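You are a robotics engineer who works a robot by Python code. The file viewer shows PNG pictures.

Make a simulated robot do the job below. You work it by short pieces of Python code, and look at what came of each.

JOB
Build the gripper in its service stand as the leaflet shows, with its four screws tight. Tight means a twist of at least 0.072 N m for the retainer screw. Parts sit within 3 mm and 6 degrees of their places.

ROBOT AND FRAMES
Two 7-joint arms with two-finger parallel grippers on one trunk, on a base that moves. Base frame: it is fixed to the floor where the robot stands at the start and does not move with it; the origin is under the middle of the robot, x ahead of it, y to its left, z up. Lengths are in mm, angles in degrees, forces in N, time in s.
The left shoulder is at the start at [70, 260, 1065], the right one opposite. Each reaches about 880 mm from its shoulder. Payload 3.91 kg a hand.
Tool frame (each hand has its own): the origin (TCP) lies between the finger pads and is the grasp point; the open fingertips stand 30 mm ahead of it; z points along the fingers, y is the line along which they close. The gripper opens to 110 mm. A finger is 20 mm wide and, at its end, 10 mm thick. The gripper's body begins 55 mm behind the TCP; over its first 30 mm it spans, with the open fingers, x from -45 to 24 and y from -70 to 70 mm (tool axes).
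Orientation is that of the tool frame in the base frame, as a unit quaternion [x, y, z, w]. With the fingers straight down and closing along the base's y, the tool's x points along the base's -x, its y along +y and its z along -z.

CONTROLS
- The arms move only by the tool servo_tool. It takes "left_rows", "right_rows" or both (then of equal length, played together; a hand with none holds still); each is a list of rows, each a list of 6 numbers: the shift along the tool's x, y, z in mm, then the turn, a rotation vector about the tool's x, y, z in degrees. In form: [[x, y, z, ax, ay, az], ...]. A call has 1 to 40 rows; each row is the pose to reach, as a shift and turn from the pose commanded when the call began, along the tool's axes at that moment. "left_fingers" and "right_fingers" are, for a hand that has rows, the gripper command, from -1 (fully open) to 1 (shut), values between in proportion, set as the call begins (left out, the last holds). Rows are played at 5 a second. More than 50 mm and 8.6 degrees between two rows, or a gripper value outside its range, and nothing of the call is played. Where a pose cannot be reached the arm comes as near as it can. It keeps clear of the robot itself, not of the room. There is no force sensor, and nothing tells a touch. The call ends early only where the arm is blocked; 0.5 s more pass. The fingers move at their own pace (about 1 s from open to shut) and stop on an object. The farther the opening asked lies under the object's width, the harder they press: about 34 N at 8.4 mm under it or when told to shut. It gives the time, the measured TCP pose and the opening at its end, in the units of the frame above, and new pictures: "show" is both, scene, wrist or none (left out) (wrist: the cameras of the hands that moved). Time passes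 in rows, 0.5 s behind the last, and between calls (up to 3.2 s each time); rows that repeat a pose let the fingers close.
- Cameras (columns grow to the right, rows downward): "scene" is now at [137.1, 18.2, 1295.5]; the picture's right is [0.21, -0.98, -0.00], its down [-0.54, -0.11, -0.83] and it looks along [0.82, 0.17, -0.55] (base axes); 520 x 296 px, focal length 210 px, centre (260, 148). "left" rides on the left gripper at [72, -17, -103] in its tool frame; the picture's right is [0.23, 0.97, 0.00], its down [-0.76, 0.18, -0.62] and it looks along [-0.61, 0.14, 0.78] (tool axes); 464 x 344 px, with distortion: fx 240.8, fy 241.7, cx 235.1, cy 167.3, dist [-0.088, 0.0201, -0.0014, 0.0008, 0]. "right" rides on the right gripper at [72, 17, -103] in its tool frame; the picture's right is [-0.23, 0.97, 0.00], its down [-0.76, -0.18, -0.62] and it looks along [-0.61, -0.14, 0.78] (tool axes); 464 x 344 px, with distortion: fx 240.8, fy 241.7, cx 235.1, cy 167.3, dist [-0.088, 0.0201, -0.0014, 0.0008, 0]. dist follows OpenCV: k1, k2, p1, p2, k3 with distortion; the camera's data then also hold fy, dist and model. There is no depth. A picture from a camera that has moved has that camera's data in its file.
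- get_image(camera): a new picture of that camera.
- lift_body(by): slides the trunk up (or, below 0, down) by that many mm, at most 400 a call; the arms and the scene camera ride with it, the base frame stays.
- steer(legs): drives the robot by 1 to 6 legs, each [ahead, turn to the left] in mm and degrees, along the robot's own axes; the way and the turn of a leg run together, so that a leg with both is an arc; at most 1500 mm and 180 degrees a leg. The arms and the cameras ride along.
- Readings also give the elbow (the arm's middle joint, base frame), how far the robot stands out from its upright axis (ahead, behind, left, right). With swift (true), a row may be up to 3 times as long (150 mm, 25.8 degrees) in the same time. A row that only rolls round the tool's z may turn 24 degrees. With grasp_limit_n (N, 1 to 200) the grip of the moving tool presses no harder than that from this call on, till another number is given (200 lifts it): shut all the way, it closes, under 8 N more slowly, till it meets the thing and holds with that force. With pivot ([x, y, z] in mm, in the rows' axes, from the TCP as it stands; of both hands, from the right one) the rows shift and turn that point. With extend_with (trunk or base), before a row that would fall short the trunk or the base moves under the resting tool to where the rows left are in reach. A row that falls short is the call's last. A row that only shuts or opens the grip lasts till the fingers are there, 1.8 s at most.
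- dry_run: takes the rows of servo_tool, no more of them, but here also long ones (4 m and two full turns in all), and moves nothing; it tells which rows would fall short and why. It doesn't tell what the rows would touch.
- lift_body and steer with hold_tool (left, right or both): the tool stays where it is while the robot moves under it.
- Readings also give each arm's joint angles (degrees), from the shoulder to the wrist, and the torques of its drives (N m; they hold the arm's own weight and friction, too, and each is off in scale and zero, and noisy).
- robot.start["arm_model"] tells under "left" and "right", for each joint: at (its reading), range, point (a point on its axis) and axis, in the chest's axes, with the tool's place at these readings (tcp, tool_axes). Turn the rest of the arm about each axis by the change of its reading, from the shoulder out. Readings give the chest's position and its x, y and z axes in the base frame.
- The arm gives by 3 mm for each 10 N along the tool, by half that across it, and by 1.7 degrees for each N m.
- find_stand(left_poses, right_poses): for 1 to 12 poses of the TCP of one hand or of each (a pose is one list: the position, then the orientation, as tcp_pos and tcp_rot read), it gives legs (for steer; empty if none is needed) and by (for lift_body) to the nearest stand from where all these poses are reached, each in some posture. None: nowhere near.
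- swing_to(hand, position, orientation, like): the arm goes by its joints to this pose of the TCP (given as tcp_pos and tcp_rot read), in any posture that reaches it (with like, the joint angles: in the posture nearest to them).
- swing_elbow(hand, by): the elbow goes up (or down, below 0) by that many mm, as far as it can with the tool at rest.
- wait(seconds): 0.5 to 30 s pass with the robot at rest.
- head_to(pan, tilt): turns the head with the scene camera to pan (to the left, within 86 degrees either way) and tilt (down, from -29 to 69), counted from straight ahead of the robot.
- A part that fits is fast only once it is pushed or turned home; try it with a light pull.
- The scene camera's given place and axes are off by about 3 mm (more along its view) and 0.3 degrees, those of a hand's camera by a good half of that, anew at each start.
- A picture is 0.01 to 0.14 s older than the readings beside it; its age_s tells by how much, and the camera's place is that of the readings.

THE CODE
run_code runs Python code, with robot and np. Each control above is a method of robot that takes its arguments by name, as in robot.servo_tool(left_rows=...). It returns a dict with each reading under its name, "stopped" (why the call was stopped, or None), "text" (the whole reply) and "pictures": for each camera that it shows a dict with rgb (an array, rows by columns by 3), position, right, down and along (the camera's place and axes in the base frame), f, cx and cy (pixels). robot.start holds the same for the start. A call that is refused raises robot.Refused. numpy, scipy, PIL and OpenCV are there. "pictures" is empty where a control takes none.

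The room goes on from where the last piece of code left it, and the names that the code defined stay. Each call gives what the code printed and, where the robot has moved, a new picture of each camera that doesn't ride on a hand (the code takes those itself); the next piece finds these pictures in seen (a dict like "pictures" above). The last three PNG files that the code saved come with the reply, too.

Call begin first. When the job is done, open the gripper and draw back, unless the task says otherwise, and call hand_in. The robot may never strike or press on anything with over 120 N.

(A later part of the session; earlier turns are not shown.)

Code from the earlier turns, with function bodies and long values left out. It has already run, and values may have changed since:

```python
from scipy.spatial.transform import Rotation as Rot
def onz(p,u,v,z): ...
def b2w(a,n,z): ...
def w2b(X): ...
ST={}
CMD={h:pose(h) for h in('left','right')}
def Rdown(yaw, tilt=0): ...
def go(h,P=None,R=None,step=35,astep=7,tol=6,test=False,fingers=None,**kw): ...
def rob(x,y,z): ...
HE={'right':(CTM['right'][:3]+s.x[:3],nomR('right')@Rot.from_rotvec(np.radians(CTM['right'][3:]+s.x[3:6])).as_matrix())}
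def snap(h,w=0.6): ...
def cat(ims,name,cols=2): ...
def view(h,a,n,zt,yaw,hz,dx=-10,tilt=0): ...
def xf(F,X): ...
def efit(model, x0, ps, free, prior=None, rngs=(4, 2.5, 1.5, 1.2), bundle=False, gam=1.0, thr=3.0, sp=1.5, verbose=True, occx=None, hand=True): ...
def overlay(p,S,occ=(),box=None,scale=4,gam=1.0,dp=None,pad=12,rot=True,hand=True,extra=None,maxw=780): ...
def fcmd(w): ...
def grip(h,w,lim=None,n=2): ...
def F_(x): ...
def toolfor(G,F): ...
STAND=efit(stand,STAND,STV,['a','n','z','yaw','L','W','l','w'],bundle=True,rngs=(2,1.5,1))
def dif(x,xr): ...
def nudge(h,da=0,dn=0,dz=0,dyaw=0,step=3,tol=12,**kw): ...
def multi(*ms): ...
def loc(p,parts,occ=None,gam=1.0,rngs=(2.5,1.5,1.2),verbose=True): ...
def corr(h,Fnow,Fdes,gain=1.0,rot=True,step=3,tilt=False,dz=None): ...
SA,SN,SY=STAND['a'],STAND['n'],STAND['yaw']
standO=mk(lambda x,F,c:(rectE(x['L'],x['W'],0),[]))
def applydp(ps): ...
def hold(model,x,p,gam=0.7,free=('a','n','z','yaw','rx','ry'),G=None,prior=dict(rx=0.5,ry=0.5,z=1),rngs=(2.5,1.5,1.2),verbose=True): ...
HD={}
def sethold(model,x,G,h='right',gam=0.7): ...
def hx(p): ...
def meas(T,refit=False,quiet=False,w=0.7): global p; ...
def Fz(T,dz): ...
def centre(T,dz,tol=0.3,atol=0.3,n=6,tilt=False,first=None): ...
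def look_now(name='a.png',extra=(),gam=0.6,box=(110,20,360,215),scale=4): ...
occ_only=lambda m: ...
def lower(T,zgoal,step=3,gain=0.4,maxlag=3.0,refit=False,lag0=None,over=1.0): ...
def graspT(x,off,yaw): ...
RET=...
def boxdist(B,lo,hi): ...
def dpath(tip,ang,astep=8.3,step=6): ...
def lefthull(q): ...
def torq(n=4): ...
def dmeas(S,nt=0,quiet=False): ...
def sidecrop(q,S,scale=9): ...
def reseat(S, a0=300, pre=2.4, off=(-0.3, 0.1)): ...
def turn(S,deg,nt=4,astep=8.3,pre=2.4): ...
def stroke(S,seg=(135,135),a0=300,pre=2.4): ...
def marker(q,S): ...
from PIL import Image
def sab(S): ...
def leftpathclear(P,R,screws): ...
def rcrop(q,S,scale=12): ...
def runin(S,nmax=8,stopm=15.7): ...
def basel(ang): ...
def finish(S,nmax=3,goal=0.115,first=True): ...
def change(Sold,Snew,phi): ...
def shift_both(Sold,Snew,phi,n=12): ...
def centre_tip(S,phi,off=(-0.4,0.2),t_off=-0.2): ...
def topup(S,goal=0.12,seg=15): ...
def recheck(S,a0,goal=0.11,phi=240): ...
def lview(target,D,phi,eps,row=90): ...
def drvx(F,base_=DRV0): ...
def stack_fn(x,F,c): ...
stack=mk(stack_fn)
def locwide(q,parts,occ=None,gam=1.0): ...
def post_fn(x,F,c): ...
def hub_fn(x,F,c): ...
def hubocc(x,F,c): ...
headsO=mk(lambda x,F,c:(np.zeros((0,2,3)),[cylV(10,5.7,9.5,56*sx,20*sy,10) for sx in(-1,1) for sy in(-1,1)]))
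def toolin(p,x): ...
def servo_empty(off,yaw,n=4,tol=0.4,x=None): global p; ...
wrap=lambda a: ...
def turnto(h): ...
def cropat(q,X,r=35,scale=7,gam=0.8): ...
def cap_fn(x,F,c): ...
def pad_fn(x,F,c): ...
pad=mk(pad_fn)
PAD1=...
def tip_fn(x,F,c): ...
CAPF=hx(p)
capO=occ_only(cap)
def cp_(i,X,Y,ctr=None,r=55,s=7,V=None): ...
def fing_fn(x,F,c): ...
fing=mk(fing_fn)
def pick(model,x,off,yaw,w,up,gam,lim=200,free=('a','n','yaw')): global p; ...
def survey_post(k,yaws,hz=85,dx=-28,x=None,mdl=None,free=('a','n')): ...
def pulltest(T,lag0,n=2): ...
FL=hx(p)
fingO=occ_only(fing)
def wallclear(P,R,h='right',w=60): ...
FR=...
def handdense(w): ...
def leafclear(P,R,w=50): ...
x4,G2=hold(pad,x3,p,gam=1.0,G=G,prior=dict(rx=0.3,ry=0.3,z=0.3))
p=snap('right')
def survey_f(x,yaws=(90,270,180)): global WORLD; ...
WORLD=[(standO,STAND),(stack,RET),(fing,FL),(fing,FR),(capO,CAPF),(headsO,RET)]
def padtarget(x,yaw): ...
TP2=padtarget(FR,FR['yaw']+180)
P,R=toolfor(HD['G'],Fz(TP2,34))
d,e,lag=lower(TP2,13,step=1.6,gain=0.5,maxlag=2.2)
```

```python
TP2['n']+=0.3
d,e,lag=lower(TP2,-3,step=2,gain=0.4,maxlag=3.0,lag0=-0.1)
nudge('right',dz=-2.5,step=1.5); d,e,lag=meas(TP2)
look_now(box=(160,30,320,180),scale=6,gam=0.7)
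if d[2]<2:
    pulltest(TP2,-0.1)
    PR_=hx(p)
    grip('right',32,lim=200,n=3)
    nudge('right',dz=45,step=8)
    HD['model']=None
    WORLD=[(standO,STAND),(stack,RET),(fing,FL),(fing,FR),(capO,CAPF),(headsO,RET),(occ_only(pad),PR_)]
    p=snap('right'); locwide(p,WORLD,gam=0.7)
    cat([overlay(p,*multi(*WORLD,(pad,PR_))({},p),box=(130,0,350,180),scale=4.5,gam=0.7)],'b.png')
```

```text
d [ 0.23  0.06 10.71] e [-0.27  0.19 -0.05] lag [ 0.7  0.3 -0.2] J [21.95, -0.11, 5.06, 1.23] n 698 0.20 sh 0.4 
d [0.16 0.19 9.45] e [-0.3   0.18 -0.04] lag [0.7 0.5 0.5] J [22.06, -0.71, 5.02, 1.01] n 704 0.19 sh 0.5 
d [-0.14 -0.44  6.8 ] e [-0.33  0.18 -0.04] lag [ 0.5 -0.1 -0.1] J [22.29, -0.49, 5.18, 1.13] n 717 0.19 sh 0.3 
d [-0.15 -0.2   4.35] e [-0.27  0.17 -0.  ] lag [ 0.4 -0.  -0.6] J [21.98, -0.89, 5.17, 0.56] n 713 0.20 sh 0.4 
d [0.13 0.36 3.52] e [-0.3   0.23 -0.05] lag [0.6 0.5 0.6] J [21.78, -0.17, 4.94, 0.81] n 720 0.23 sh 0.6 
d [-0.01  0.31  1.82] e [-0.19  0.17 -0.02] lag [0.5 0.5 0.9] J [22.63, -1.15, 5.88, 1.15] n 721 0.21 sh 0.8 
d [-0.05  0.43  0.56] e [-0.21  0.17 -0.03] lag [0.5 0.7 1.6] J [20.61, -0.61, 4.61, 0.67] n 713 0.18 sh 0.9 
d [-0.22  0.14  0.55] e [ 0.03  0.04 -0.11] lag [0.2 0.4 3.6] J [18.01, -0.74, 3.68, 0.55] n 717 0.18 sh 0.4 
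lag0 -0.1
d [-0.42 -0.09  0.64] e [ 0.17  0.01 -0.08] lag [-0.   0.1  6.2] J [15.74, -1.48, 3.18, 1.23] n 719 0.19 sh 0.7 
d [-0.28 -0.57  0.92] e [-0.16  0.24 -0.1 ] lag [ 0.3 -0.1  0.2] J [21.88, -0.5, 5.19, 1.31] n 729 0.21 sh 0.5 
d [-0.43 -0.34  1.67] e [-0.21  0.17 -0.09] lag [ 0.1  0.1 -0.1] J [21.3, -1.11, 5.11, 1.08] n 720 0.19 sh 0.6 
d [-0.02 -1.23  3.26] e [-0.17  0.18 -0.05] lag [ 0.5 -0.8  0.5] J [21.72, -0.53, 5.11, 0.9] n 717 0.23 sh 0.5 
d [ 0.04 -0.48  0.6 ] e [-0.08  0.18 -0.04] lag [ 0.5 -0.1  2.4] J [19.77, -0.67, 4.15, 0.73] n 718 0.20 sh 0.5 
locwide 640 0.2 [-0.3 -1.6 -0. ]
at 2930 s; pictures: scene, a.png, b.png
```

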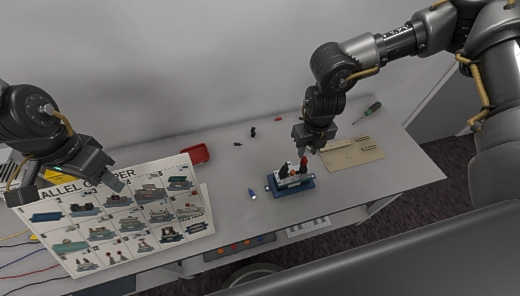

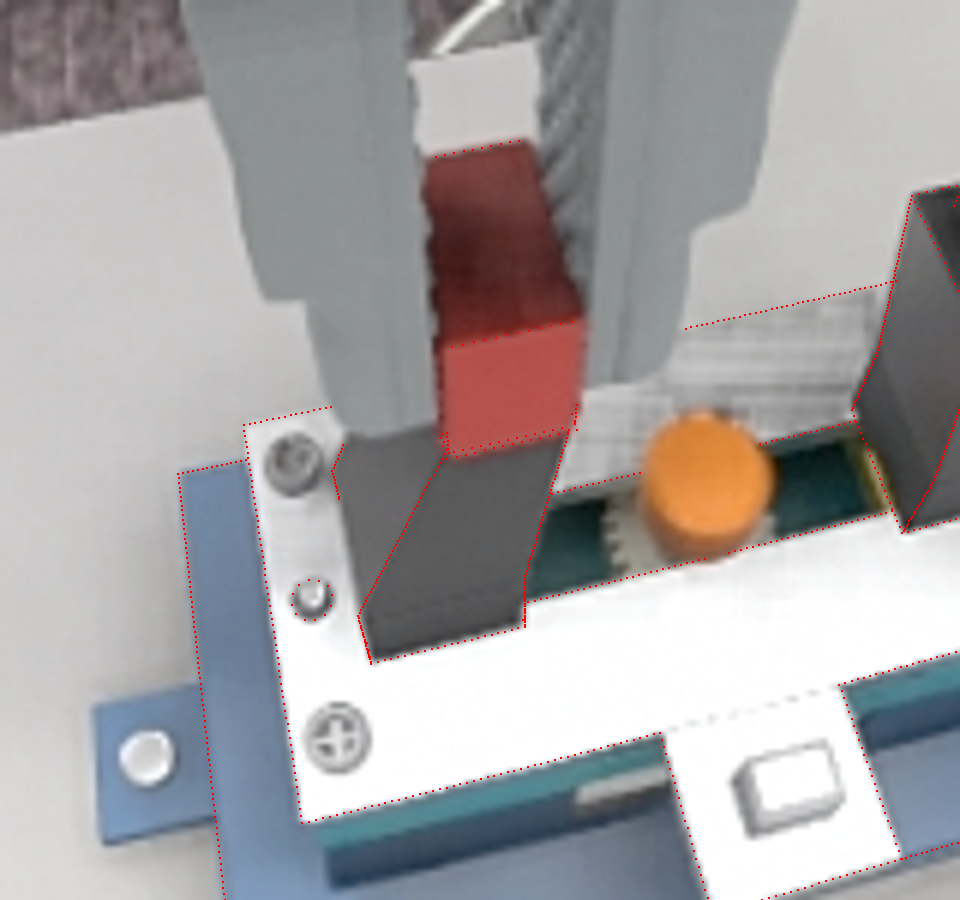

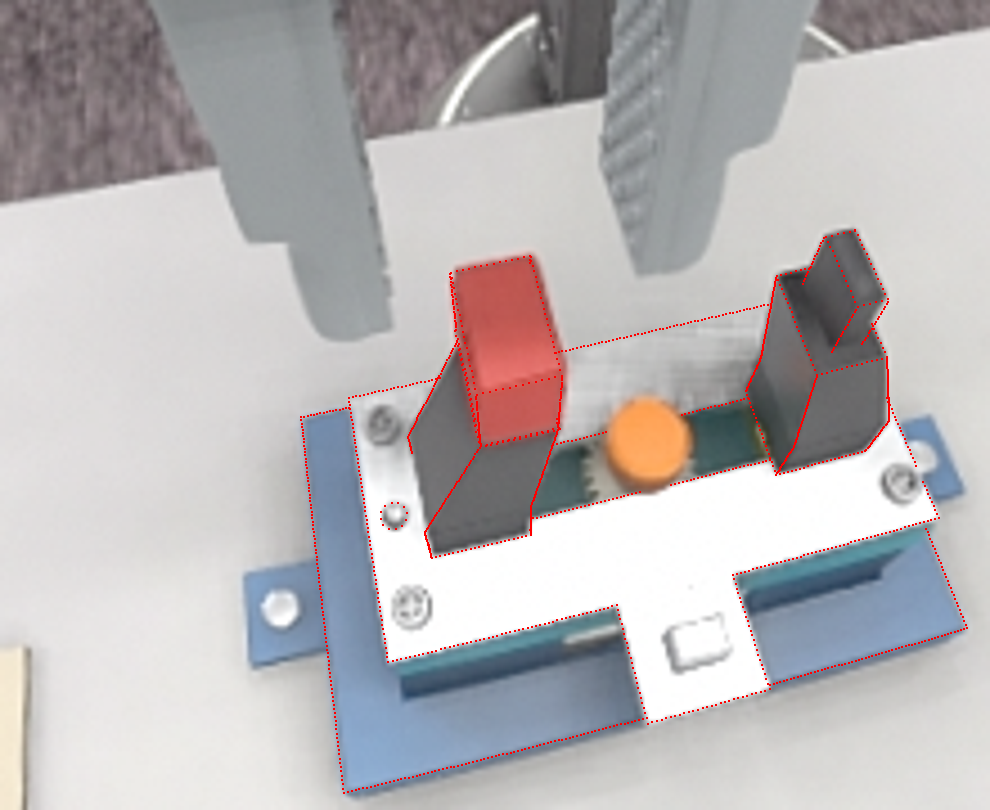

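```python
WORLD=WORLD[:-1]
nudge('right',dz=-35,step=8); 
servo_empty((0.0,0.5,37.8+9),180,x=dict(PR_,rx=0,ry=0),tol=0.5) if False else None
nudge('right',dz=-8,step=4)
p=snap('right'); loc(p,WORLD,pad(PR_,p)[1],gam=0.7); y=efit(pad,dict(PR_,rx=0,ry=0),[p],['a','n']); e=toolin(p,y); print(e)
nudge('right',da=-0.8*e[0],dn=-0.8*(e[1]-0.5))
print(grip('right',0,lim=200,n=4))
p=snap('right'); loc(p,WORLD,pad(PR_,p)[1],gam=0.7); x3,G=hold(pad,y,p,gam=1.0,prior=dict(rx=0.3,ry=0.3,z=0.3)); sethold(pad,x3,G,gam=1.0)
d,e,lag=meas(TP2); l0=lag[2]
for i in range(5):
    nudge('right',dz=-2.4,step=1.2,tol=16); d,e,lag=meas(TP2,refit=True)
    if lag[2]-l0>11: break
```

```text
loc n 746 med 0.21 [ 0.35 -0.25 -0.18] [-0.01 -0.02 -0.02]
n 127 med px 0.22 a=1174.31±0.08 n=513.78±0.11
[ 1.    1.34 37.79]
13.1
loc n 732 med 0.20 [-0.22  0.55 -0.08] [ 0.04 -0.05 -0.04]
n 53 med px 0.11 a=1174.56±0.41 n=513.64±0.23 z=931.23±0.29 yaw=0.54±1.86 rx=0.07±0.28 ry=0.00±0.29
in hand (array([-0.71, -0.5 , 37.42]), array([-0.1 ,  0.08, 90.49])) 13.1
d [-0.22 -1.09  0.63] e [ 0.06  0.   -0.37] lag [ 1.4 -0.1 -0. ] J [21.98, -0.31, 5.21, 1.66] n 731 0.21 sh 0.6 
d [-0.27 -1.03  0.62] e [ 0.07 -0.08 -0.42] lag [ 1.3 -0.1  2.3] J [19.61, -0.47, 4.74, 0.53] n 732 0.19 sh 0.6  refit [-0.35 -0.54  1.28] [ 0.3  -0.05 -0.75]
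d [-0.53 -0.94  0.74] e [ 0.07 -0.26 -0.4 ] lag [1.  0.  4.9] J [18.32, -1.21, 3.81, 0.31] n 733 0.21 sh 0.3  refit [-0.55 -0.42  1.42] [ 0.31 -0.26 -0.54]
d [-0.72 -1.01  0.67] e [ 0.17 -0.29 -0.41] lag [ 0.7 -0.1  7.2] J [14.69, -1.66, 3.04, 0.84] n 730 0.21 sh 0.4  refit [-0.74 -0.54  1.29] [ 0.4  -0.3  -0.56]
d [-0.93 -1.01  0.69] e [ 0.28 -0.26 -0.4 ] lag [ 0.6 -0.2  9.6] J [12.74, -1.2, 1.73, -0.33] n 735 0.20 sh 0.4  refit [-0.95 -0.53  1.33] [ 0.51 -0.29 -0.59]
d [-1.32 -0.93  0.56] e [ 0.26 -0.38 -0.3 ] lag [ 0.1 -0.1 11.9] J [10.62, -1.45, 0.67, -1.04] n 718 0.23 sh 1.7  refit [-1.33 -0.46  1.18] [ 0.49 -0.4  -0.38]
at 2943 s; pictures: scene
```

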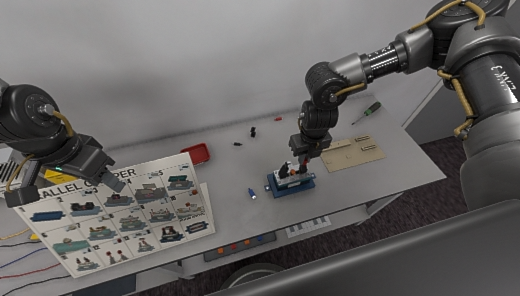

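```python
nudge('right',dz=11.5,step=1.5,tol=16); d,e,lag=meas(TP2)
for i in range(3):
    nudge('right',dz=1.0,step=1.2); d,e,lag=meas(TP2)
look_now(box=(160,30,320,180),scale=6,gam=0.7)
```

```text
d [-1.53 -1.12  0.68] e [ 0.   -0.04 -0.33] lag [ 0.1 -0.1  0.5] J [21.33, -0.51, 5.49, 1.0] n 732 0.19 sh 0.5 
d [-1.52 -0.98  0.64] e [ 0.01 -0.04 -0.33] lag [ 0.1 -0.  -0.5] J [21.6, -1.11, 5.29, 1.55] n 729 0.18 sh 0.6 
d [-1.59 -0.71  1.59] e [-0.03 -0.08 -0.32] lag [ 0.   0.3 -0.6] J [21.38, -0.7, 5.01, 1.06] n 719 0.22 sh 0.7 
d [-1.44 -0.52  2.81] e [ 0.02 -0.05 -0.33] lag [ 0.2  0.4 -0.4] J [21.86, -0.18, 5.15, 0.93] n 723 0.23 sh 0.7
at 2949 s; pictures: scene, a.png
```

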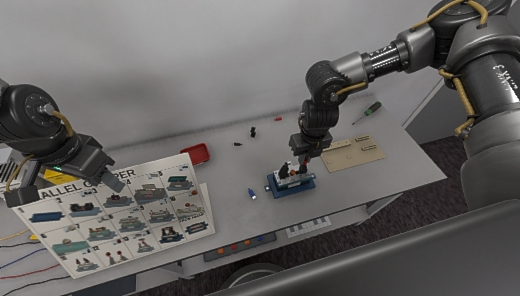

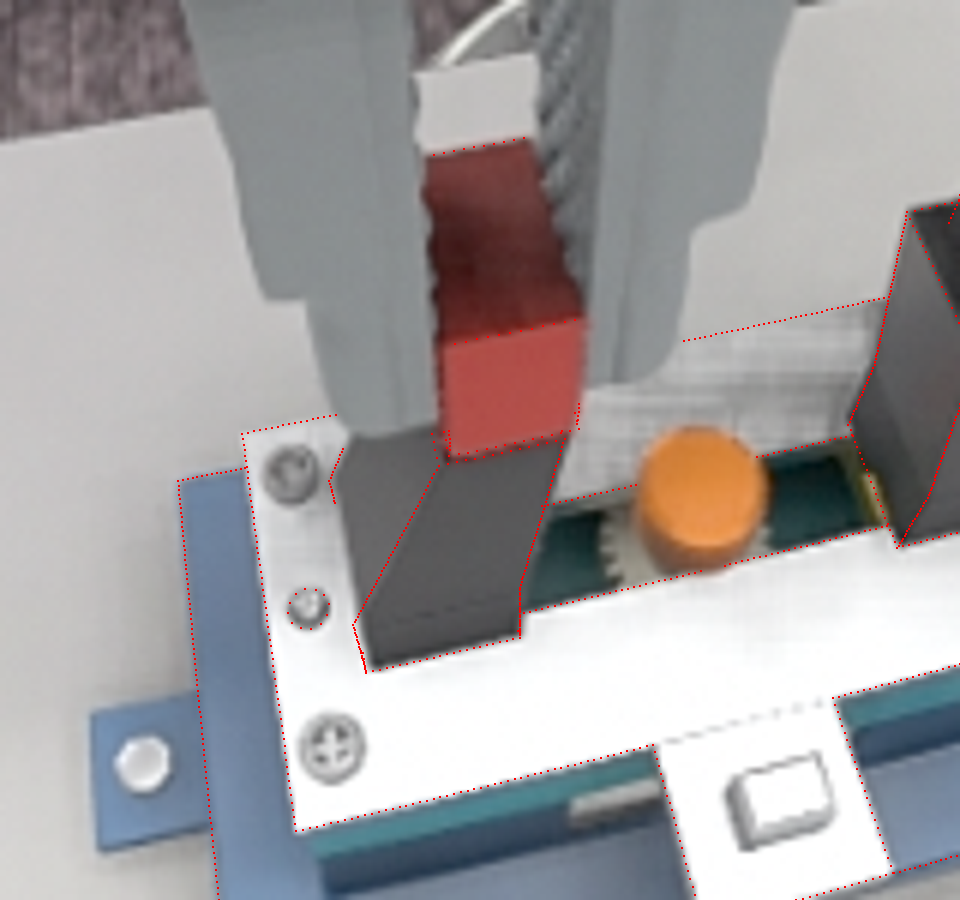

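```python
nudge('right',dz=-2.6,step=1.3); d,e,lag=meas(TP2)
WF=list(WORLD); WORLD=[(standO,STAND),(stack,RET),(fing,FL),(fingO,FR),(capO,CAPF),(headsO,RET)]
def fitR(x):
    y=efit(fing,x,[p],['a'],gam=0.7,rngs=(4,2.5,1.2),occx=pad(hx(p),p)[1],verbose=False); x['a']=y['a']; v=F_(RET)[1].T@(F_(x)[0]-F_(RET)[0]); print('finger',np.round(v,2),'pad',np.round(F_(RET)[1].T@(F_(hx(p))[0]-F_(RET)[0]),2)); return v
v=fitR(FR)
for i in range(4):
    if abs(v[0]-40)<0.4: break
    nudge('right',da=np.clip(40-v[0],-1.5,1.5),dn=0.3 if i<2 else 0,step=1); meas(TP2); v=fitR(FR)
look_now(box=(160,30,320,180),scale=6,gam=0.7,extra=[(fing,FR)])
```

```text
d [-1.67 -1.07  0.68] e [ 0.02 -0.07 -0.34] lag [-0.1 -0.1  0.1] J [20.93, -0.08, 4.91, 1.07] n 729 0.21 sh 0.2 
finger [37.7   0.68  5.75] pad [28.08 -1.43 68.43]
d [-0.4  -1.16  0.61] e [-0.04 -0.02 -0.34] lag [-0.3 -0.4  0. ] J [21.83, -0.42, 4.62, 1.26] n 649 0.19 sh 0.4 
finger [38.08  0.67  5.75] pad [29.36 -1.53 68.36]
d [ 0.81 -0.53  0.67] e [-0.12 -0.06 -0.35] lag [-0.6 -0.   0.1] J [22.14, -0.51, 4.82, 0.98] n 650 0.20 sh 0.1 
finger [39.11  0.65  5.75] pad [30.57 -0.9  68.42]
d [ 2.1  -0.78  1.31] e [ 0.01  0.11 -0.31] lag [-0.1 -0.3  0.7] J [21.14, 0.43, 3.77, 0.8] n 643 0.21 sh 0.6 
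finger [40.31  0.63  5.75] pad [31.85 -1.15 69.06]
at 2955 s; pictures: scene, a.png
```

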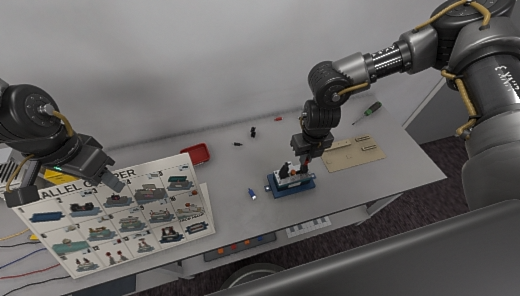

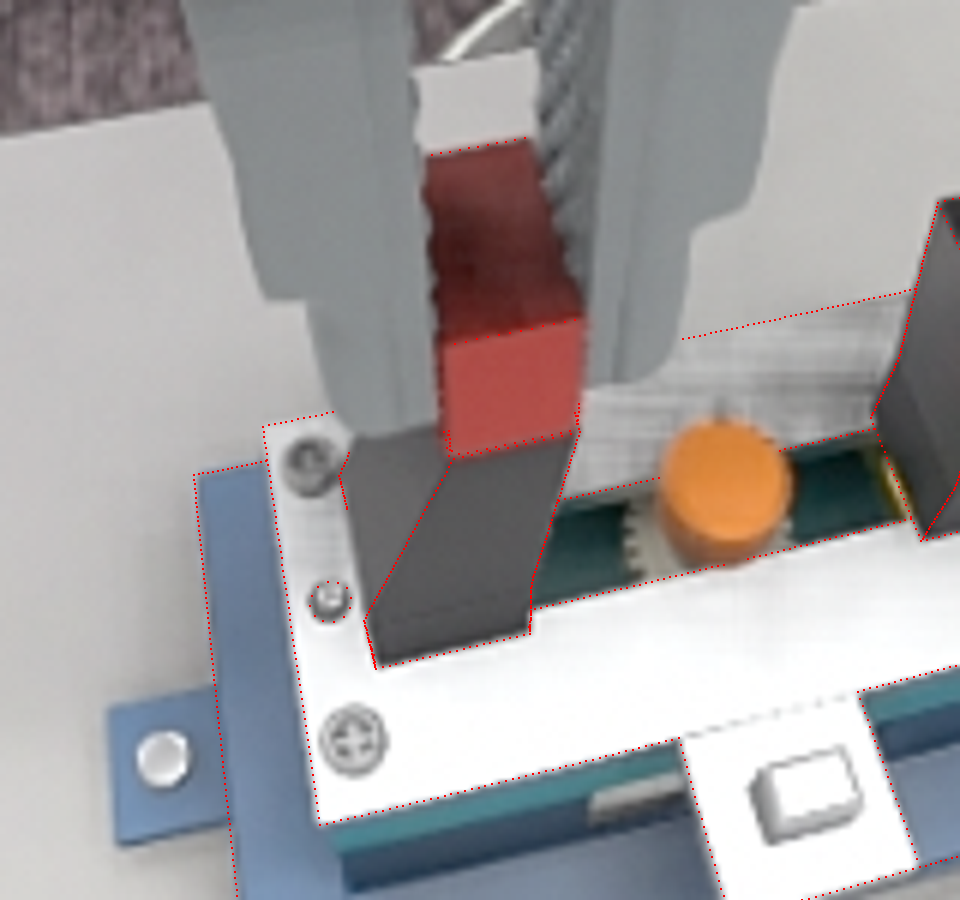

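```python
nudge('right',dn=0.9,da=-0.3,dz=-1.2,step=1); meas(TP2); v=fitR(FR)
PR_=hx(p)
grip('right',32,lim=200,n=3)
nudge('right',dz=45,step=8); HD['model']=None
padO=occ_only(pad)
WORLD=[(standO,STAND),(stack,RET),(fing,FL),(fingO,FR),(capO,CAPF),(headsO,RET),(padO,PR_)]
p=snap('right'); locwide(p,WORLD,gam=0.7)
PR_.update(efit(pad,dict(PR_,rx=0,ry=0),[p],['a','n'])); print(F_(RET)[1].T@(F_(PR_)[0]-F_(RET)[0]))
cat([overlay(p,*multi(*WORLD,(pad,PR_),(fing,FR))({},p),box=(130,0,350,180),scale=4.5,gam=0.7)],'b.png')
P,R=CMD['right']; go('right',P+[0,0,60],R)
go('right',rob(540,-360,1190),Rdown(110))
turnto(160)
go('right',b2w(500,665,1150),Rdown(180),fingers=fcmd(50)); go('right',b2w(470,660,960),Rdown(180))
print(ST['chest position'],ST['right_joint angles'],w2b(np.array(ST['right_elbow'])))
PAD1.update(l=14.1,w=21.9,H=24,z=799.8)
P,R=graspT(PAD1,(0,0,37),180); print([leafclear(P+[0,0,k],R,34) for k in (0,20,45)], go('right',P,R,test=True))
```

```text
d [ 1.95 -0.43  0.92] e [-0.17  0.01 -0.3 ] lag [ 0.  -0.8  1.5] J [21.45, -0.02, 4.66, 0.43] n 647 0.23 sh 0.3 
finger [40.17  0.64  5.75] pad [31.7  -0.8  68.68]
locwide 553 0.17 [-1.2 -0.5  0.4]
n 98 med px 0.31 a=1175.73±0.12 n=514.33±0.17
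[30.71 -0.78 68.68]
base a,n,heading(from +a toward bench) [919.7  81.2 160.4] [610.8, -692.4, 106.6]
[607.9, -693.1, 1325.2] [92.9, 32.3, -124.5, 64.1, -60.9, 15.7, 15.7] [ 688.09  631.5  1322.7 ]
[49.5, 49.4, 49.4] every row is in reach
at 2971 s; pictures: scene, b.png
```

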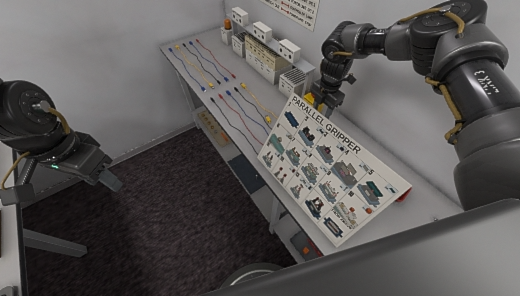

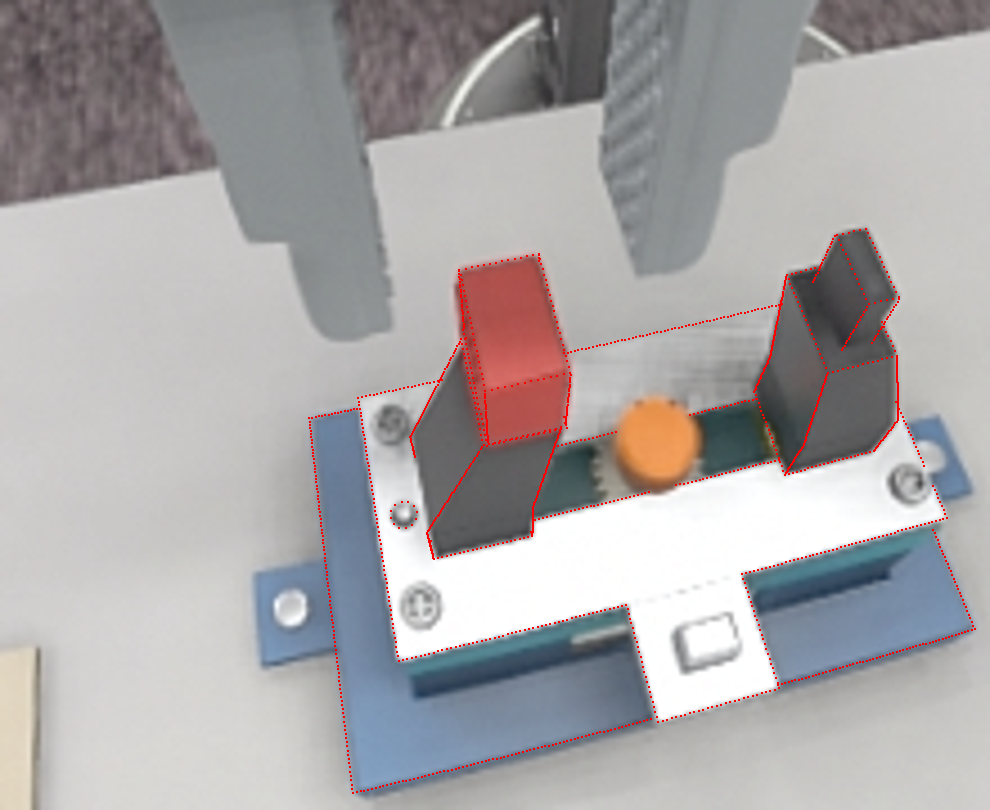

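```python
x2=pick(pad,PAD1,(0,0,37),180,32,40,1.0)
print(grip('right',0,lim=25,n=4))
p=snap('right'); x3,G=hold(pad,x2,p,gam=1.0,prior=dict(rx=0.3,ry=0.3,z=0.5))
ims=[overlay(p,*pad(x3,p),box=(190,60,290,160),scale=7,gam=0.8)]
nudge('right',dz=40,step=8)
p=snap('right'); x4,G2=hold(pad,x3,p,gam=1.0,G=G,prior=dict(rx=0.3,ry=0.3,z=0.3))
ims.append(overlay(p,*pad(x4,p),box=(190,60,290,160),scale=7,gam=0.8))
cat(ims,'b.png'); sethold(pad,x4,G2,gam=1.0)
assert 12<ST['right_width']<15
go('right',b2w(475,660,960),Rdown(180)); go('right',b2w(520,655,1190),Rdown(180))
go('right',rob(540,-360,1190),Rdown(180))
turnto(90)
go('right',b2w(SA-20,SN+10,1080),Rdown(180))
HD['G']=(np.array([G2[0][0]+0.1,-0.15,G2[0][2]]),Rot.from_euler('xyz',[-0.1,-0.0,89.8],degrees=True).as_matrix()@np.diag([1,-1,-1.]))
WORLD=[(standO,STAND),(stack,RET),(fing,FL),(fing,FR),(capO,CAPF),(headsO,RET),(padO,PR_)]
ps=survey_f(FL)
```

```text
n 104 med px 0.30 a=462.83±0.13 n=653.90±0.16 yaw=-1.73±0.96
n 131 med px 0.31 a=462.66±0.11 n=652.98±0.13 yaw=-1.85±0.68
e [0.85 0.07 0.25]
n 128 med px 0.25 a=462.49±0.11 n=652.94±0.12 yaw=-2.87±0.71
e [1.02 0.24 0.34]
n 130 med px 0.21 a=463.84±0.10 n=653.12±0.11 yaw=-3.03±0.72
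e [ 0.2   0.73 -0.05]
13.4
n 62 med px 0.16 a=462.30±0.43 n=654.04±0.30 z=799.98±0.47 yaw=-4.30±2.05 rx=0.05±0.28 ry=-0.01±0.29
in hand (array([-0.19, -0.62, 38.65]), array([ 0.05,  0.4 , 92.26])) 13.4
n 63 med px 0.23 a=461.63±0.41 n=653.20±0.21 z=838.55±0.29 yaw=-3.69±1.92 rx=0.04±0.27 ry=0.01±0.29
in hand (array([-0.05, -0.53, 38.58]), array([ 0.1 ,  0.4 , 91.59])) 13.4
base a,n,heading(from +a toward bench) [919.8  82.   91.5] [610.2, -694.0, 37.6]
locwide 375 0.13 [ 0.   0.2 -0.1]
locwide 382 0.12 [-0.4 -0.7 -1. ]
locwide 387 0.17 [-0.4 -0.1 -0.1]
n 1146 med px 0.14 a=1145.35±0.17 n=514.56±0.10 z=862.86±0.32 yaw=0.96±0.09
(array([ 0.34, -0.01,  0.02]), array([ 0.  ,  0.  , -0.06]))
n 1644 med px 0.15 a=1105.19±0.17 n=514.87±0.14 z=868.90±0.28 yaw=0.29±0.50 rx=0.04±0.15 ry=-0.26±0.15
[-40.15   0.98   6.07] tang [-31.52   0.83  87.61]
n 1641 med px 0.14 a=1185.37±0.29 n=515.84±0.22 z=868.64±0.48 yaw=-179.47±0.73 rx=-0.49±0.26 ry=-0.10±0.37
[40.03  0.61  5.81] tang [31.18 -0.03 87.32]
at 3008 s; pictures: scene, b.png, a.png
```

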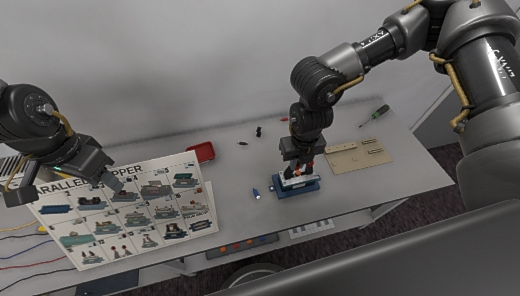

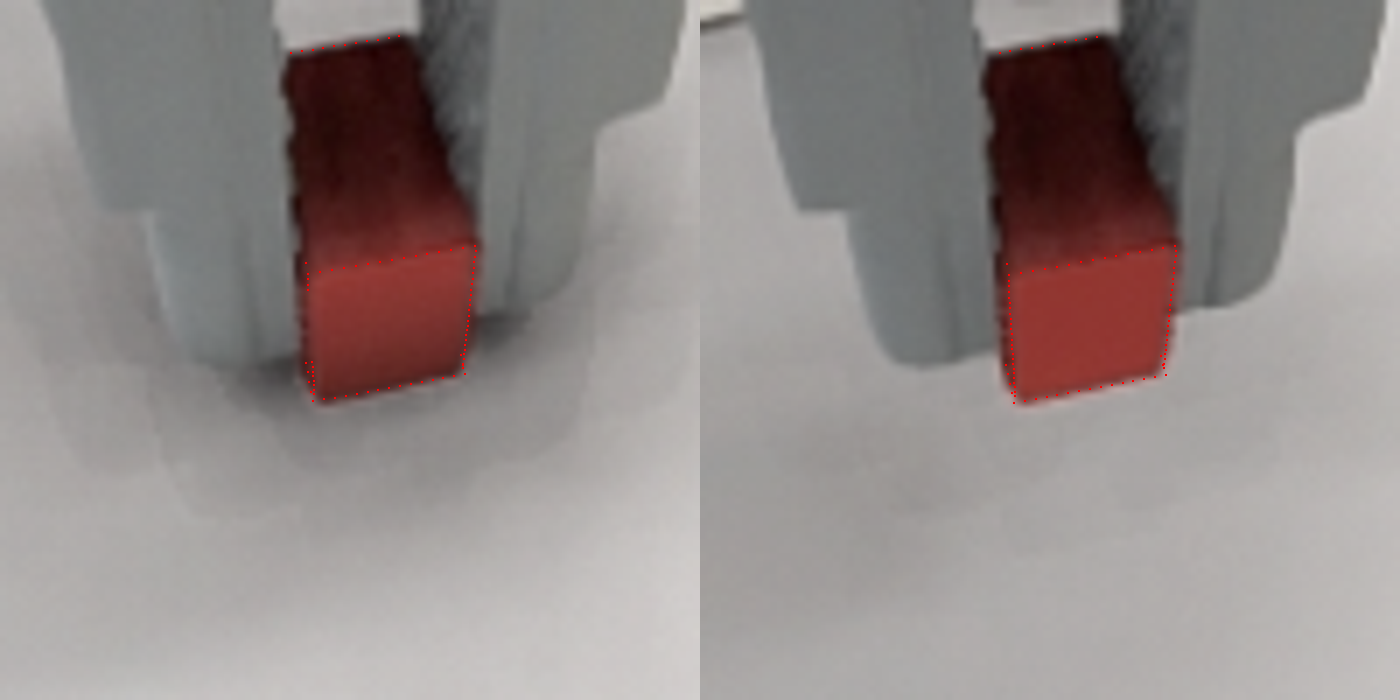

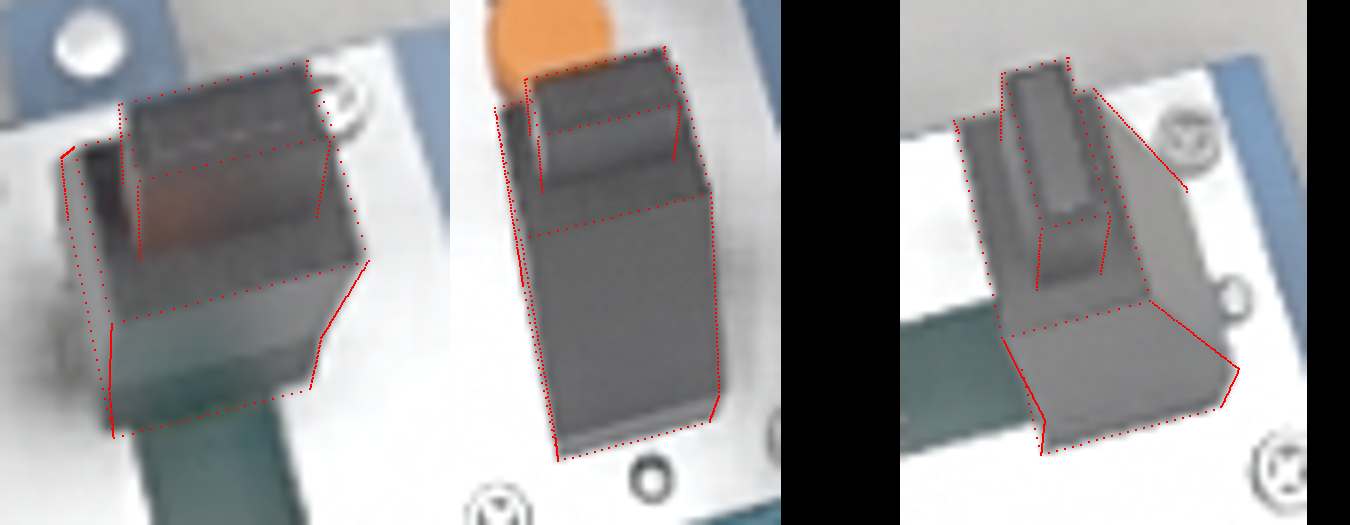

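```python
HD['G']=(np.array([-0.1,-0.3,38.6]),HD['G'][1])
TP1=padtarget(FL,FL['yaw']+0.3)
P,R=toolfor(HD['G'],Fz(TP1,34)); go('right',P,R,step=10); meas(TP1)
corr('right',F_(hx(p)),Fz(TP1,25),1.0,step=6,tilt=True)
d,e,lag=centre(TP1,22,tol=0.3,atol=0.8)
lag00=lag[2]
d,e,lag=lower(TP1,13,step=1.6,gain=0.5,maxlag=2.2)
if d[2]<14:
    d,e,lag=lower(TP1,-3,step=2,gain=0.4,maxlag=3.0,lag0=lag00)
look_now(box=(160,30,320,180),scale=6,gam=0.7)
```

```text
d [ 2.21 -1.72 32.89] e [-0.17  0.06  0.13] lag [ 2.3 -1.6 -1.1] J [22.36, -0.68, 4.99, 0.52] n 661 0.15 sh 0.4 
d [-0.43  0.68 25.32] e [ 0.31 -0.11  0.12] lag [ 1.8 -1.1 -0.8] J [22.56, -0.53, 4.91, 0.71] n 664 0.14 sh 0.6 
d [-0.75 -0.01 21.8 ] e [ 0.23 -0.1   0.09] lag [ 1.  -1.1 -1. ] J [22.24, -0.32, 4.81, 0.22] n 670 0.15 sh 0.2 
d [ 0.18 -0.15 21.96] e [ 0.33 -0.14 -0.44] lag [ 1.4 -1.3 -1. ] J [22.51, -1.29, 5.27, 0.7] n 671 0.16 sh 0.3 
d [-0.79  0.28 20.65] e [ 0.23 -0.09  0.1 ] lag [ 0.5 -0.9 -0.7] J [22.0, -0.32, 5.56, 0.99] n 656 0.12 sh 0.3 
d [ 0.23  0.29 19.6 ] e [ 0.24 -0.08  0.1 ] lag [ 1.2 -0.7 -0.1] J [22.46, -0.55, 5.19, 0.52] n 656 0.15 sh 1.0 
d [-0.2  -0.85 18.04] e [ 0.3  -0.04  0.09] lag [ 0.9 -1.8 -0.1] J [21.96, -0.65, 5.14, 1.07] n 677 0.14 sh 0.7 
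d [ 0.41 -0.63 15.88] e [ 0.28 -0.05  0.05] lag [ 1.4 -1.9 -0.7] J [21.92, -0.16, 4.83, 0.89] n 662 0.18 sh 0.9 
d [-0.46 -0.32 14.11] e [ 0.25 -0.05  0.11] lag [ 0.7 -1.9 -0.8] J [22.65, 0.3, 5.35, 0.42] n 632 0.14 sh 0.5 
d [ 0.53  0.46 13.35] e [ 0.18 -0.01 -0.35] lag [ 1.5 -1.3 -0.2] J [22.59, -0.1, 5.06, 0.43] n 647 0.17 sh 0.7 
lag0 -1.0
d [-0.51 -0.05 11.61] e [ 0.16 -0.11  0.09] lag [ 0.6 -1.6  0.1] J [21.93, -0.24, 5.02, 0.52] n 630 0.15 sh 0.6 
d [ 0.48 -0.33  8.92] e [ 0.19 -0.05  0.09] lag [ 1.4 -1.9 -0.6] J [21.68, -0.57, 5.38, 0.15] n 635 0.14 sh 0.5 
d [-0.11  0.66  7.83] e [ 0.18 -0.12  0.08] lag [ 1.  -1.   0.3] J [22.35, -0.71, 5.3, 0.45] n 632 0.16 sh 0.5 
d [-0.35 -0.26  5.01] e [ 0.23 -0.09  0.08] lag [ 0.7 -1.7 -0.5] J [22.42, -0.13, 5.23, 1.16] n 649 0.15 sh 0.5 
d [ 0.41 -0.2   3.29] e [ 0.11 -0.07 -0.38] lag [ 1.4 -1.7 -0.2] J [22.04, 0.03, 4.82, 0.72] n 638 0.15 sh 0.7 
d [-0.47  0.07  1.11] e [ 0.19 -0.09  0.13] lag [ 0.6 -1.5 -0.4] J [22.35, -0.95, 5.18, 1.14] n 651 0.15 sh 0.3 
d [-0.55 -0.01 -0.25] e [ 0.21 -0.15  0.17] lag [ 0.3 -1.6  0.2] J [22.44, 0.02, 5.41, 0.99] n 650 0.14 sh 1.1 
d [-0.59 -0.28 -0.4 ] e [ 0.18 -0.16  0.17] lag [ 0.1 -1.9  2.1] J [20.41, -0.77, 3.94, 0.69] n 647 0.14 sh 1.1 
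lag0 -1.0
at 3033 s; pictures: scene, a.png
```

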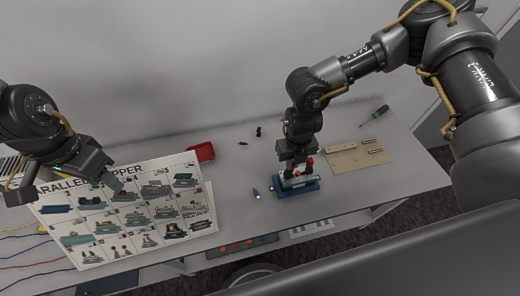

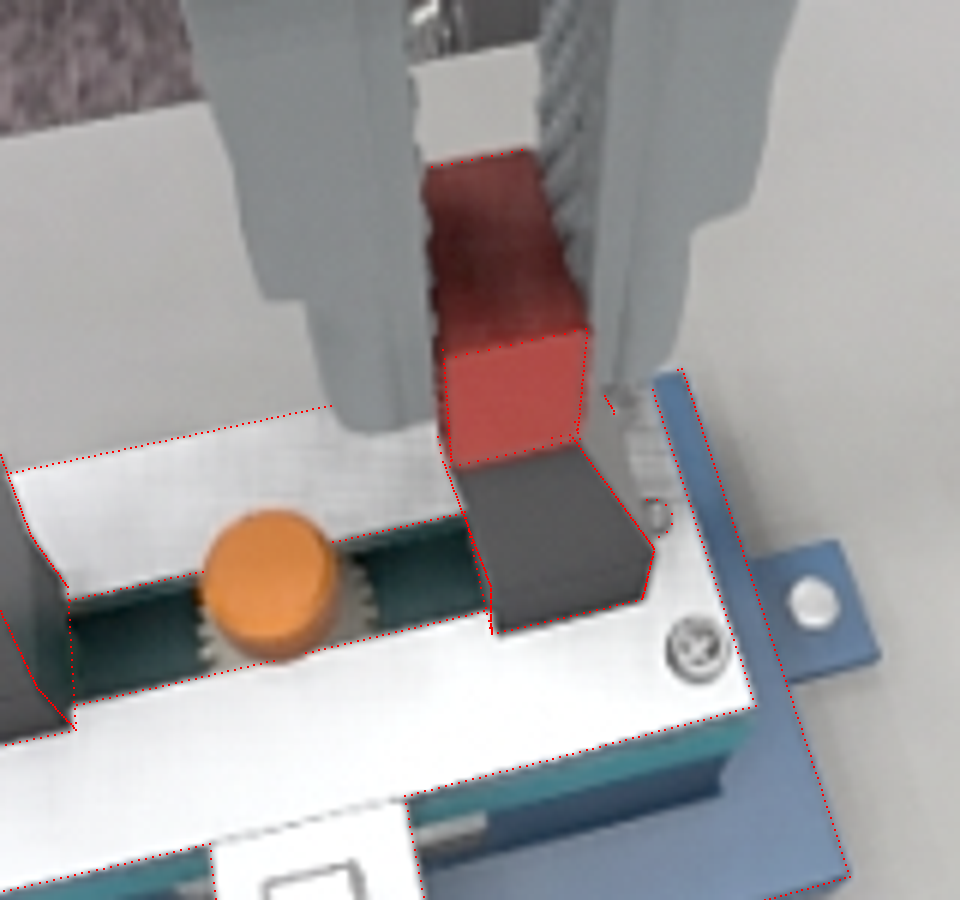

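```python
nudge('right',dz=-3,step=1.5); d,e,lag=meas(TP1)
pulltest(TP1,-0.5)
PL_=hx(p)
grip('right',32,lim=200,n=3)
nudge('right',dz=45,step=8); HD['model']=None
WORLD=[(standO,STAND),(stack,RET),(fing,FL),(fing,FR),(capO,CAPF),(headsO,RET),(padO,PR_),(padO,PL_)]
p=snap('right'); locwide(p,WORLD,gam=0.7)
PL_.update(efit(pad,dict(PL_,rx=0,ry=0),[p],['a','n'])); print(F_(RET)[1].T@(F_(PL_)[0]-F_(RET)[0]))
cat([overlay(p,*multi(*WORLD,(pad,PR_),(pad,PL_))({},p),box=(130,0,350,180),scale=4.5,gam=0.7)],'b.png')
```

```text
d [-0.5  -0.53 -0.6 ] e [ 0.21 -0.11  0.19] lag [ 0.2 -2.1  4.9] J [17.51, -0.29, 2.8, 0.99] n 659 0.14 sh 1.1 
d [ 0.28 -0.21  0.28] e [ 0.18 -0.12  0.14] lag [ 1.  -1.8  0.3] J [22.21, -0.26, 5.27, 1.26] n 638 0.15 sh 0.5 
d [0.24 0.02 1.13] e [ 0.08 -0.08  0.17] lag [ 0.9 -1.5  0.2] J [22.67, -0.13, 5.42, 1.03] n 635 0.14 sh 1.0 
d [ 0.23 -0.05  1.74] e [ 0.15 -0.09  0.11] lag [ 0.9 -1.6 -0.2] J [22.12, -0.74, 5.32, 0.5] n 649 0.16 sh 0.2 
d [ 0.52 -0.31 -0.53] e [ 0.09 -0.04  0.13] lag [ 1.3 -1.8  2. ] J [20.63, -0.12, 4.17, 0.97] n 641 0.14 sh 0.7 
locwide 583 0.17 [ 0.2 -1.3 -0.3]
n 101 med px 0.35 a=1114.56±0.14 n=514.71±0.16
[-30.78   0.66  67.54]
at 3044 s; pictures: scene, b.png
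```

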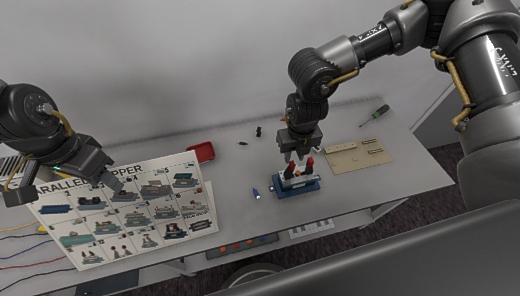

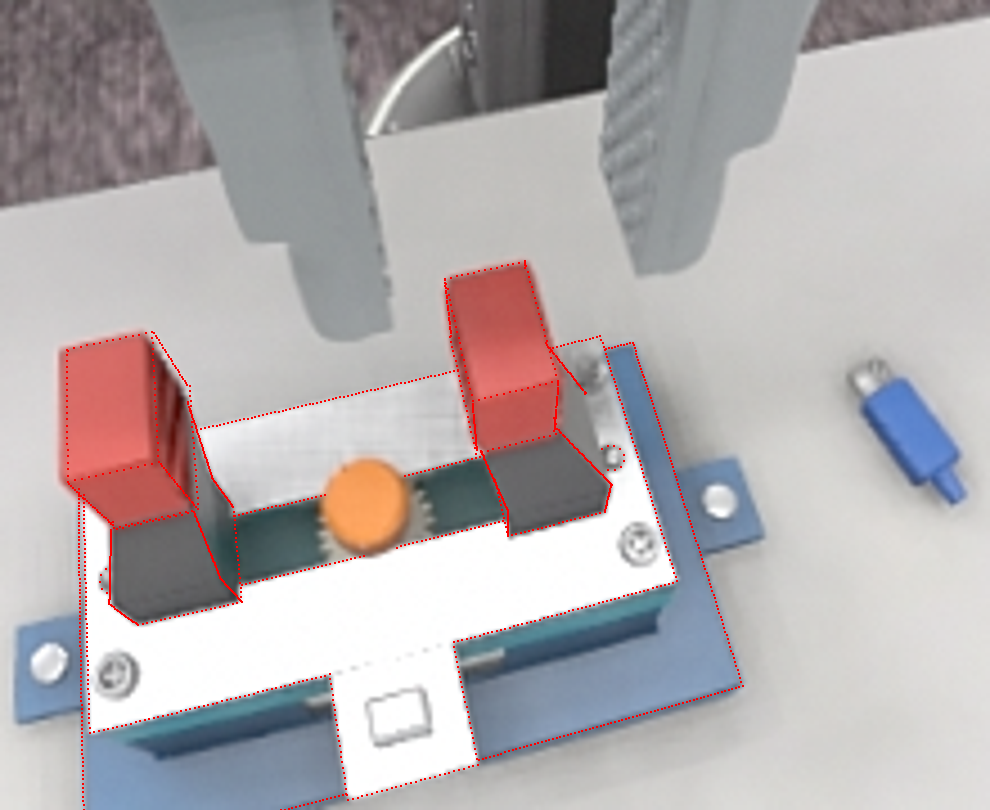

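```python
P,R=CMD['right']; go('right',P+[0,0,40],R)
go('right',rob(520,-250,1100),Rdown(90))
turnto(112)
go('right',b2w(1060,700,1000),Rdown(50),fingers=fcmd(80))
p=snap('right'); print(ST['right_joint angles'],ST["right joints allow a turn about the tool's z of"],w2b(np.array(ST['right_elbow'])))
Image.fromarray((255*(p['rgb']/255)**0.7).astype(np.uint8)).resize((1392,1032),Image.BICUBIC).rotate(180).save('r.png')
```

```text
base a,n,heading(from +a toward bench) [918.9  80.7 112.2] [609.6, -692.3, 58.6]
[97.1, 45.0, -116.4, 97.5, -68.2, 2.2, 113.9] [60.0, -290.0] [1255.12  604.95 1354.  ]
at 3054 s; pictures: scene, r.png
```

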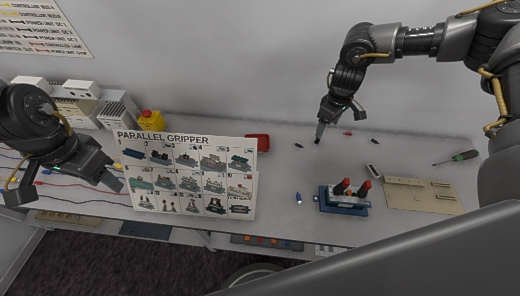

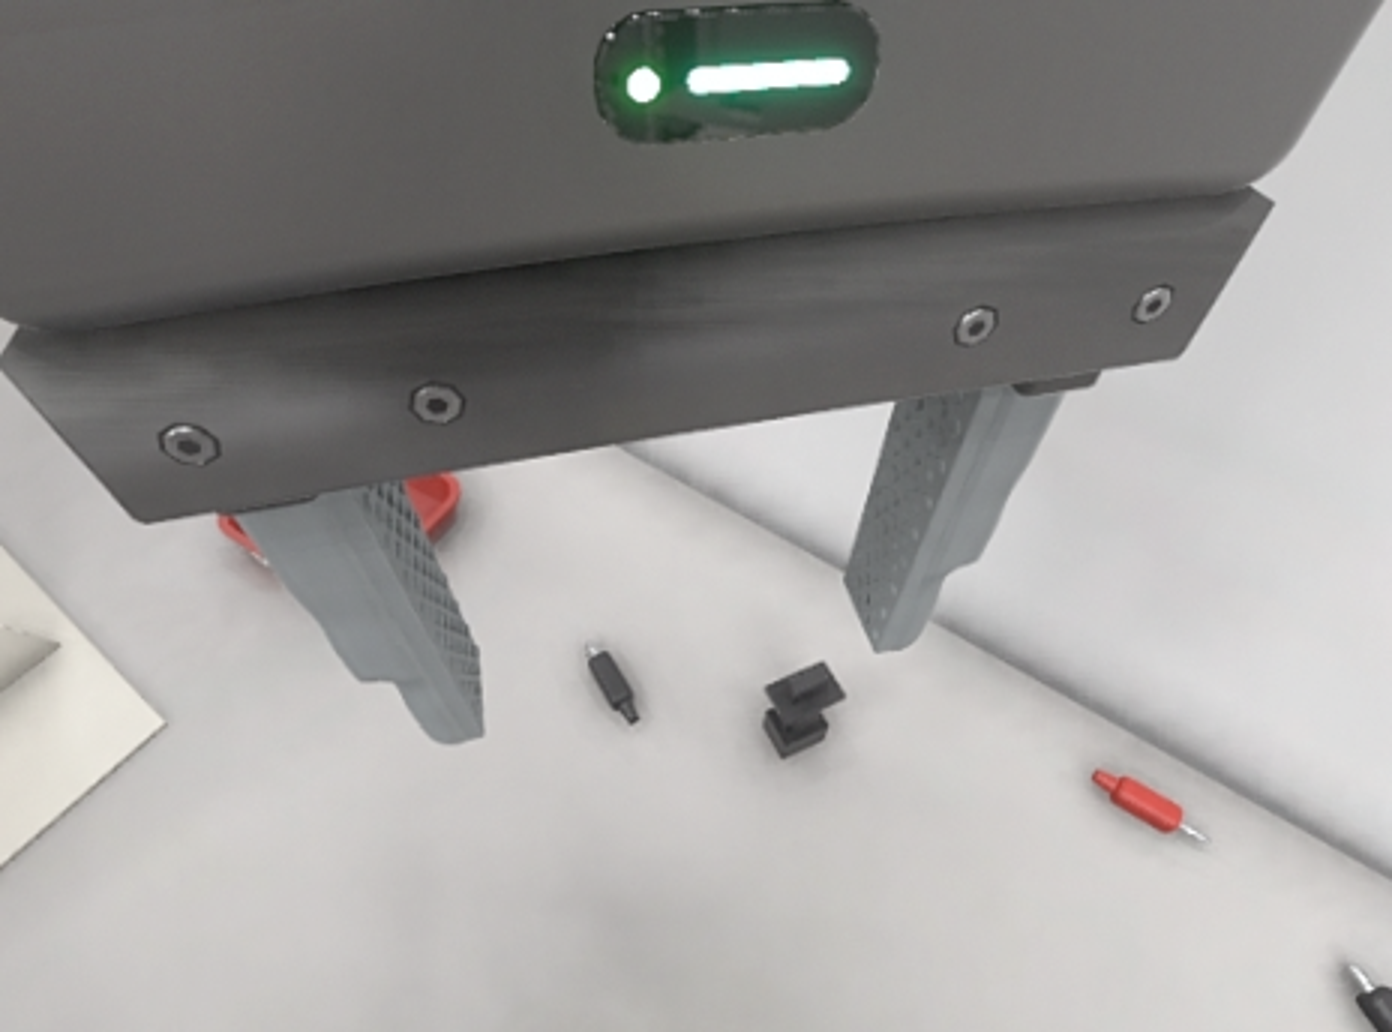

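```python
c=w2b(onz(p,464-795/3,344-733/3,803)); print(c)
wl=[w2b(onz(p,464-x/3-0.5,344-y/3-0.5,799.7)) for x,y in [(640,455),(940,622),(1380,868)]]; print(np.round(wl,1))
ma,mn=c[0],c[1]
def wallclear(P,R,w=60): return round(858-w2b(xf((P,R),handdense(w)))[:,1].max(),1)
for yaw,tilt in [(0,0),(0,20),(0,-20),(50,20),(90,20),(90,0),(310,20),(270,20)]:
    R=Rdown(yaw,tilt); P=b2w(ma,mn,825)-R[:,2]*75+R[:,0]*10
    print(yaw,tilt,np.round(w2b(P)),np.round(w2b(xf((P,R),HE['right'][0]))),wallclear(P,R,80),go('right',P,R,test=True)[:60])
```

```text
[1066.44  771.61  803.  ]
[[ 902.8  864.6  799.7]
 [1094.8  865.5  799.7]
 [1300.9  867.7  799.7]]
0 0 [1066.  762.  900.] [1051.  689. 1005.] 38.4 every row is in reach
0 20 [1066.  788.  899.] [1051.  755. 1023.] -87.0 right hand would fall short: row 8 (row 8: joint 3 at its en
0 -20 [1066.  737.  892.] [1051.  632.  966.] 98.0 every row is in reach
50 20 [1054.  782.  899.] [1069.  750. 1023.] -46.5 right hand would fall short: row 4 (row 4: joint 3 at its en
90 20 [1050.  772.  899.] [1083.  756. 1023.] 16.4 every row is in reach
90 0 [1076.  772.  900.] [1149.  756. 1005.] 16.4 every row is in reach
310 20 [1079.  782.  899.] [1044.  773. 1023.] -46.5 every row is in reach
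270 20 [1083.  772.  899.] [1050.  787. 1023.] 16.4 every row is in reach
at 3054 s; pictures: scene
```

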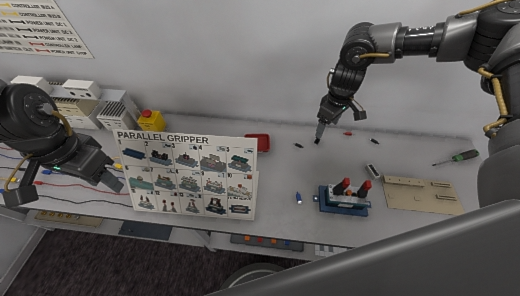

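```python
def asmclear(P,R,w=60):
    B=w2b(xf((P,R),handdense(w))); return round(min(boxdist(B,(SA-65,SN-32,0),(SA+65,SN+55,880)),boxdist(B,(SA-52,SN-12,0),(SA+52,SN+12,957))),1)
MV2=[]
for yaw,tilt in [(75,-25),(30,-25),(0,-22),(-50,-25)]:
    R=Rdown(yaw,tilt); P=b2w(ma,mn,825)-R[:,2]*78+R[:,0]*5
    t=go('right',P,R,test=True); wc,ac=wallclear(P,R,80),asmclear(P,R,80); print(yaw,wc,ac,leafclear(P,R),t[:80])
    if wc>20 and ac>25 and 'every row' in t[:30] and yaw>-20: go('right',P,R,step=25); MV2.append(snap('right'))
cat([cropat(q,b2w(ma,mn,825),r=45,scale=7,gam=0.5) for q in MV2],'a.png',3)
```

```text
75 23.9 124.7 270.5 every row is in reach
30 68.7 63.4 222.4 every row is in reach
0 99.1 73.2 177.7 every row is in reach
-50 45.6 113.6 112.1 every row is in reach
at 3061 s; pictures: scene, a.png
```

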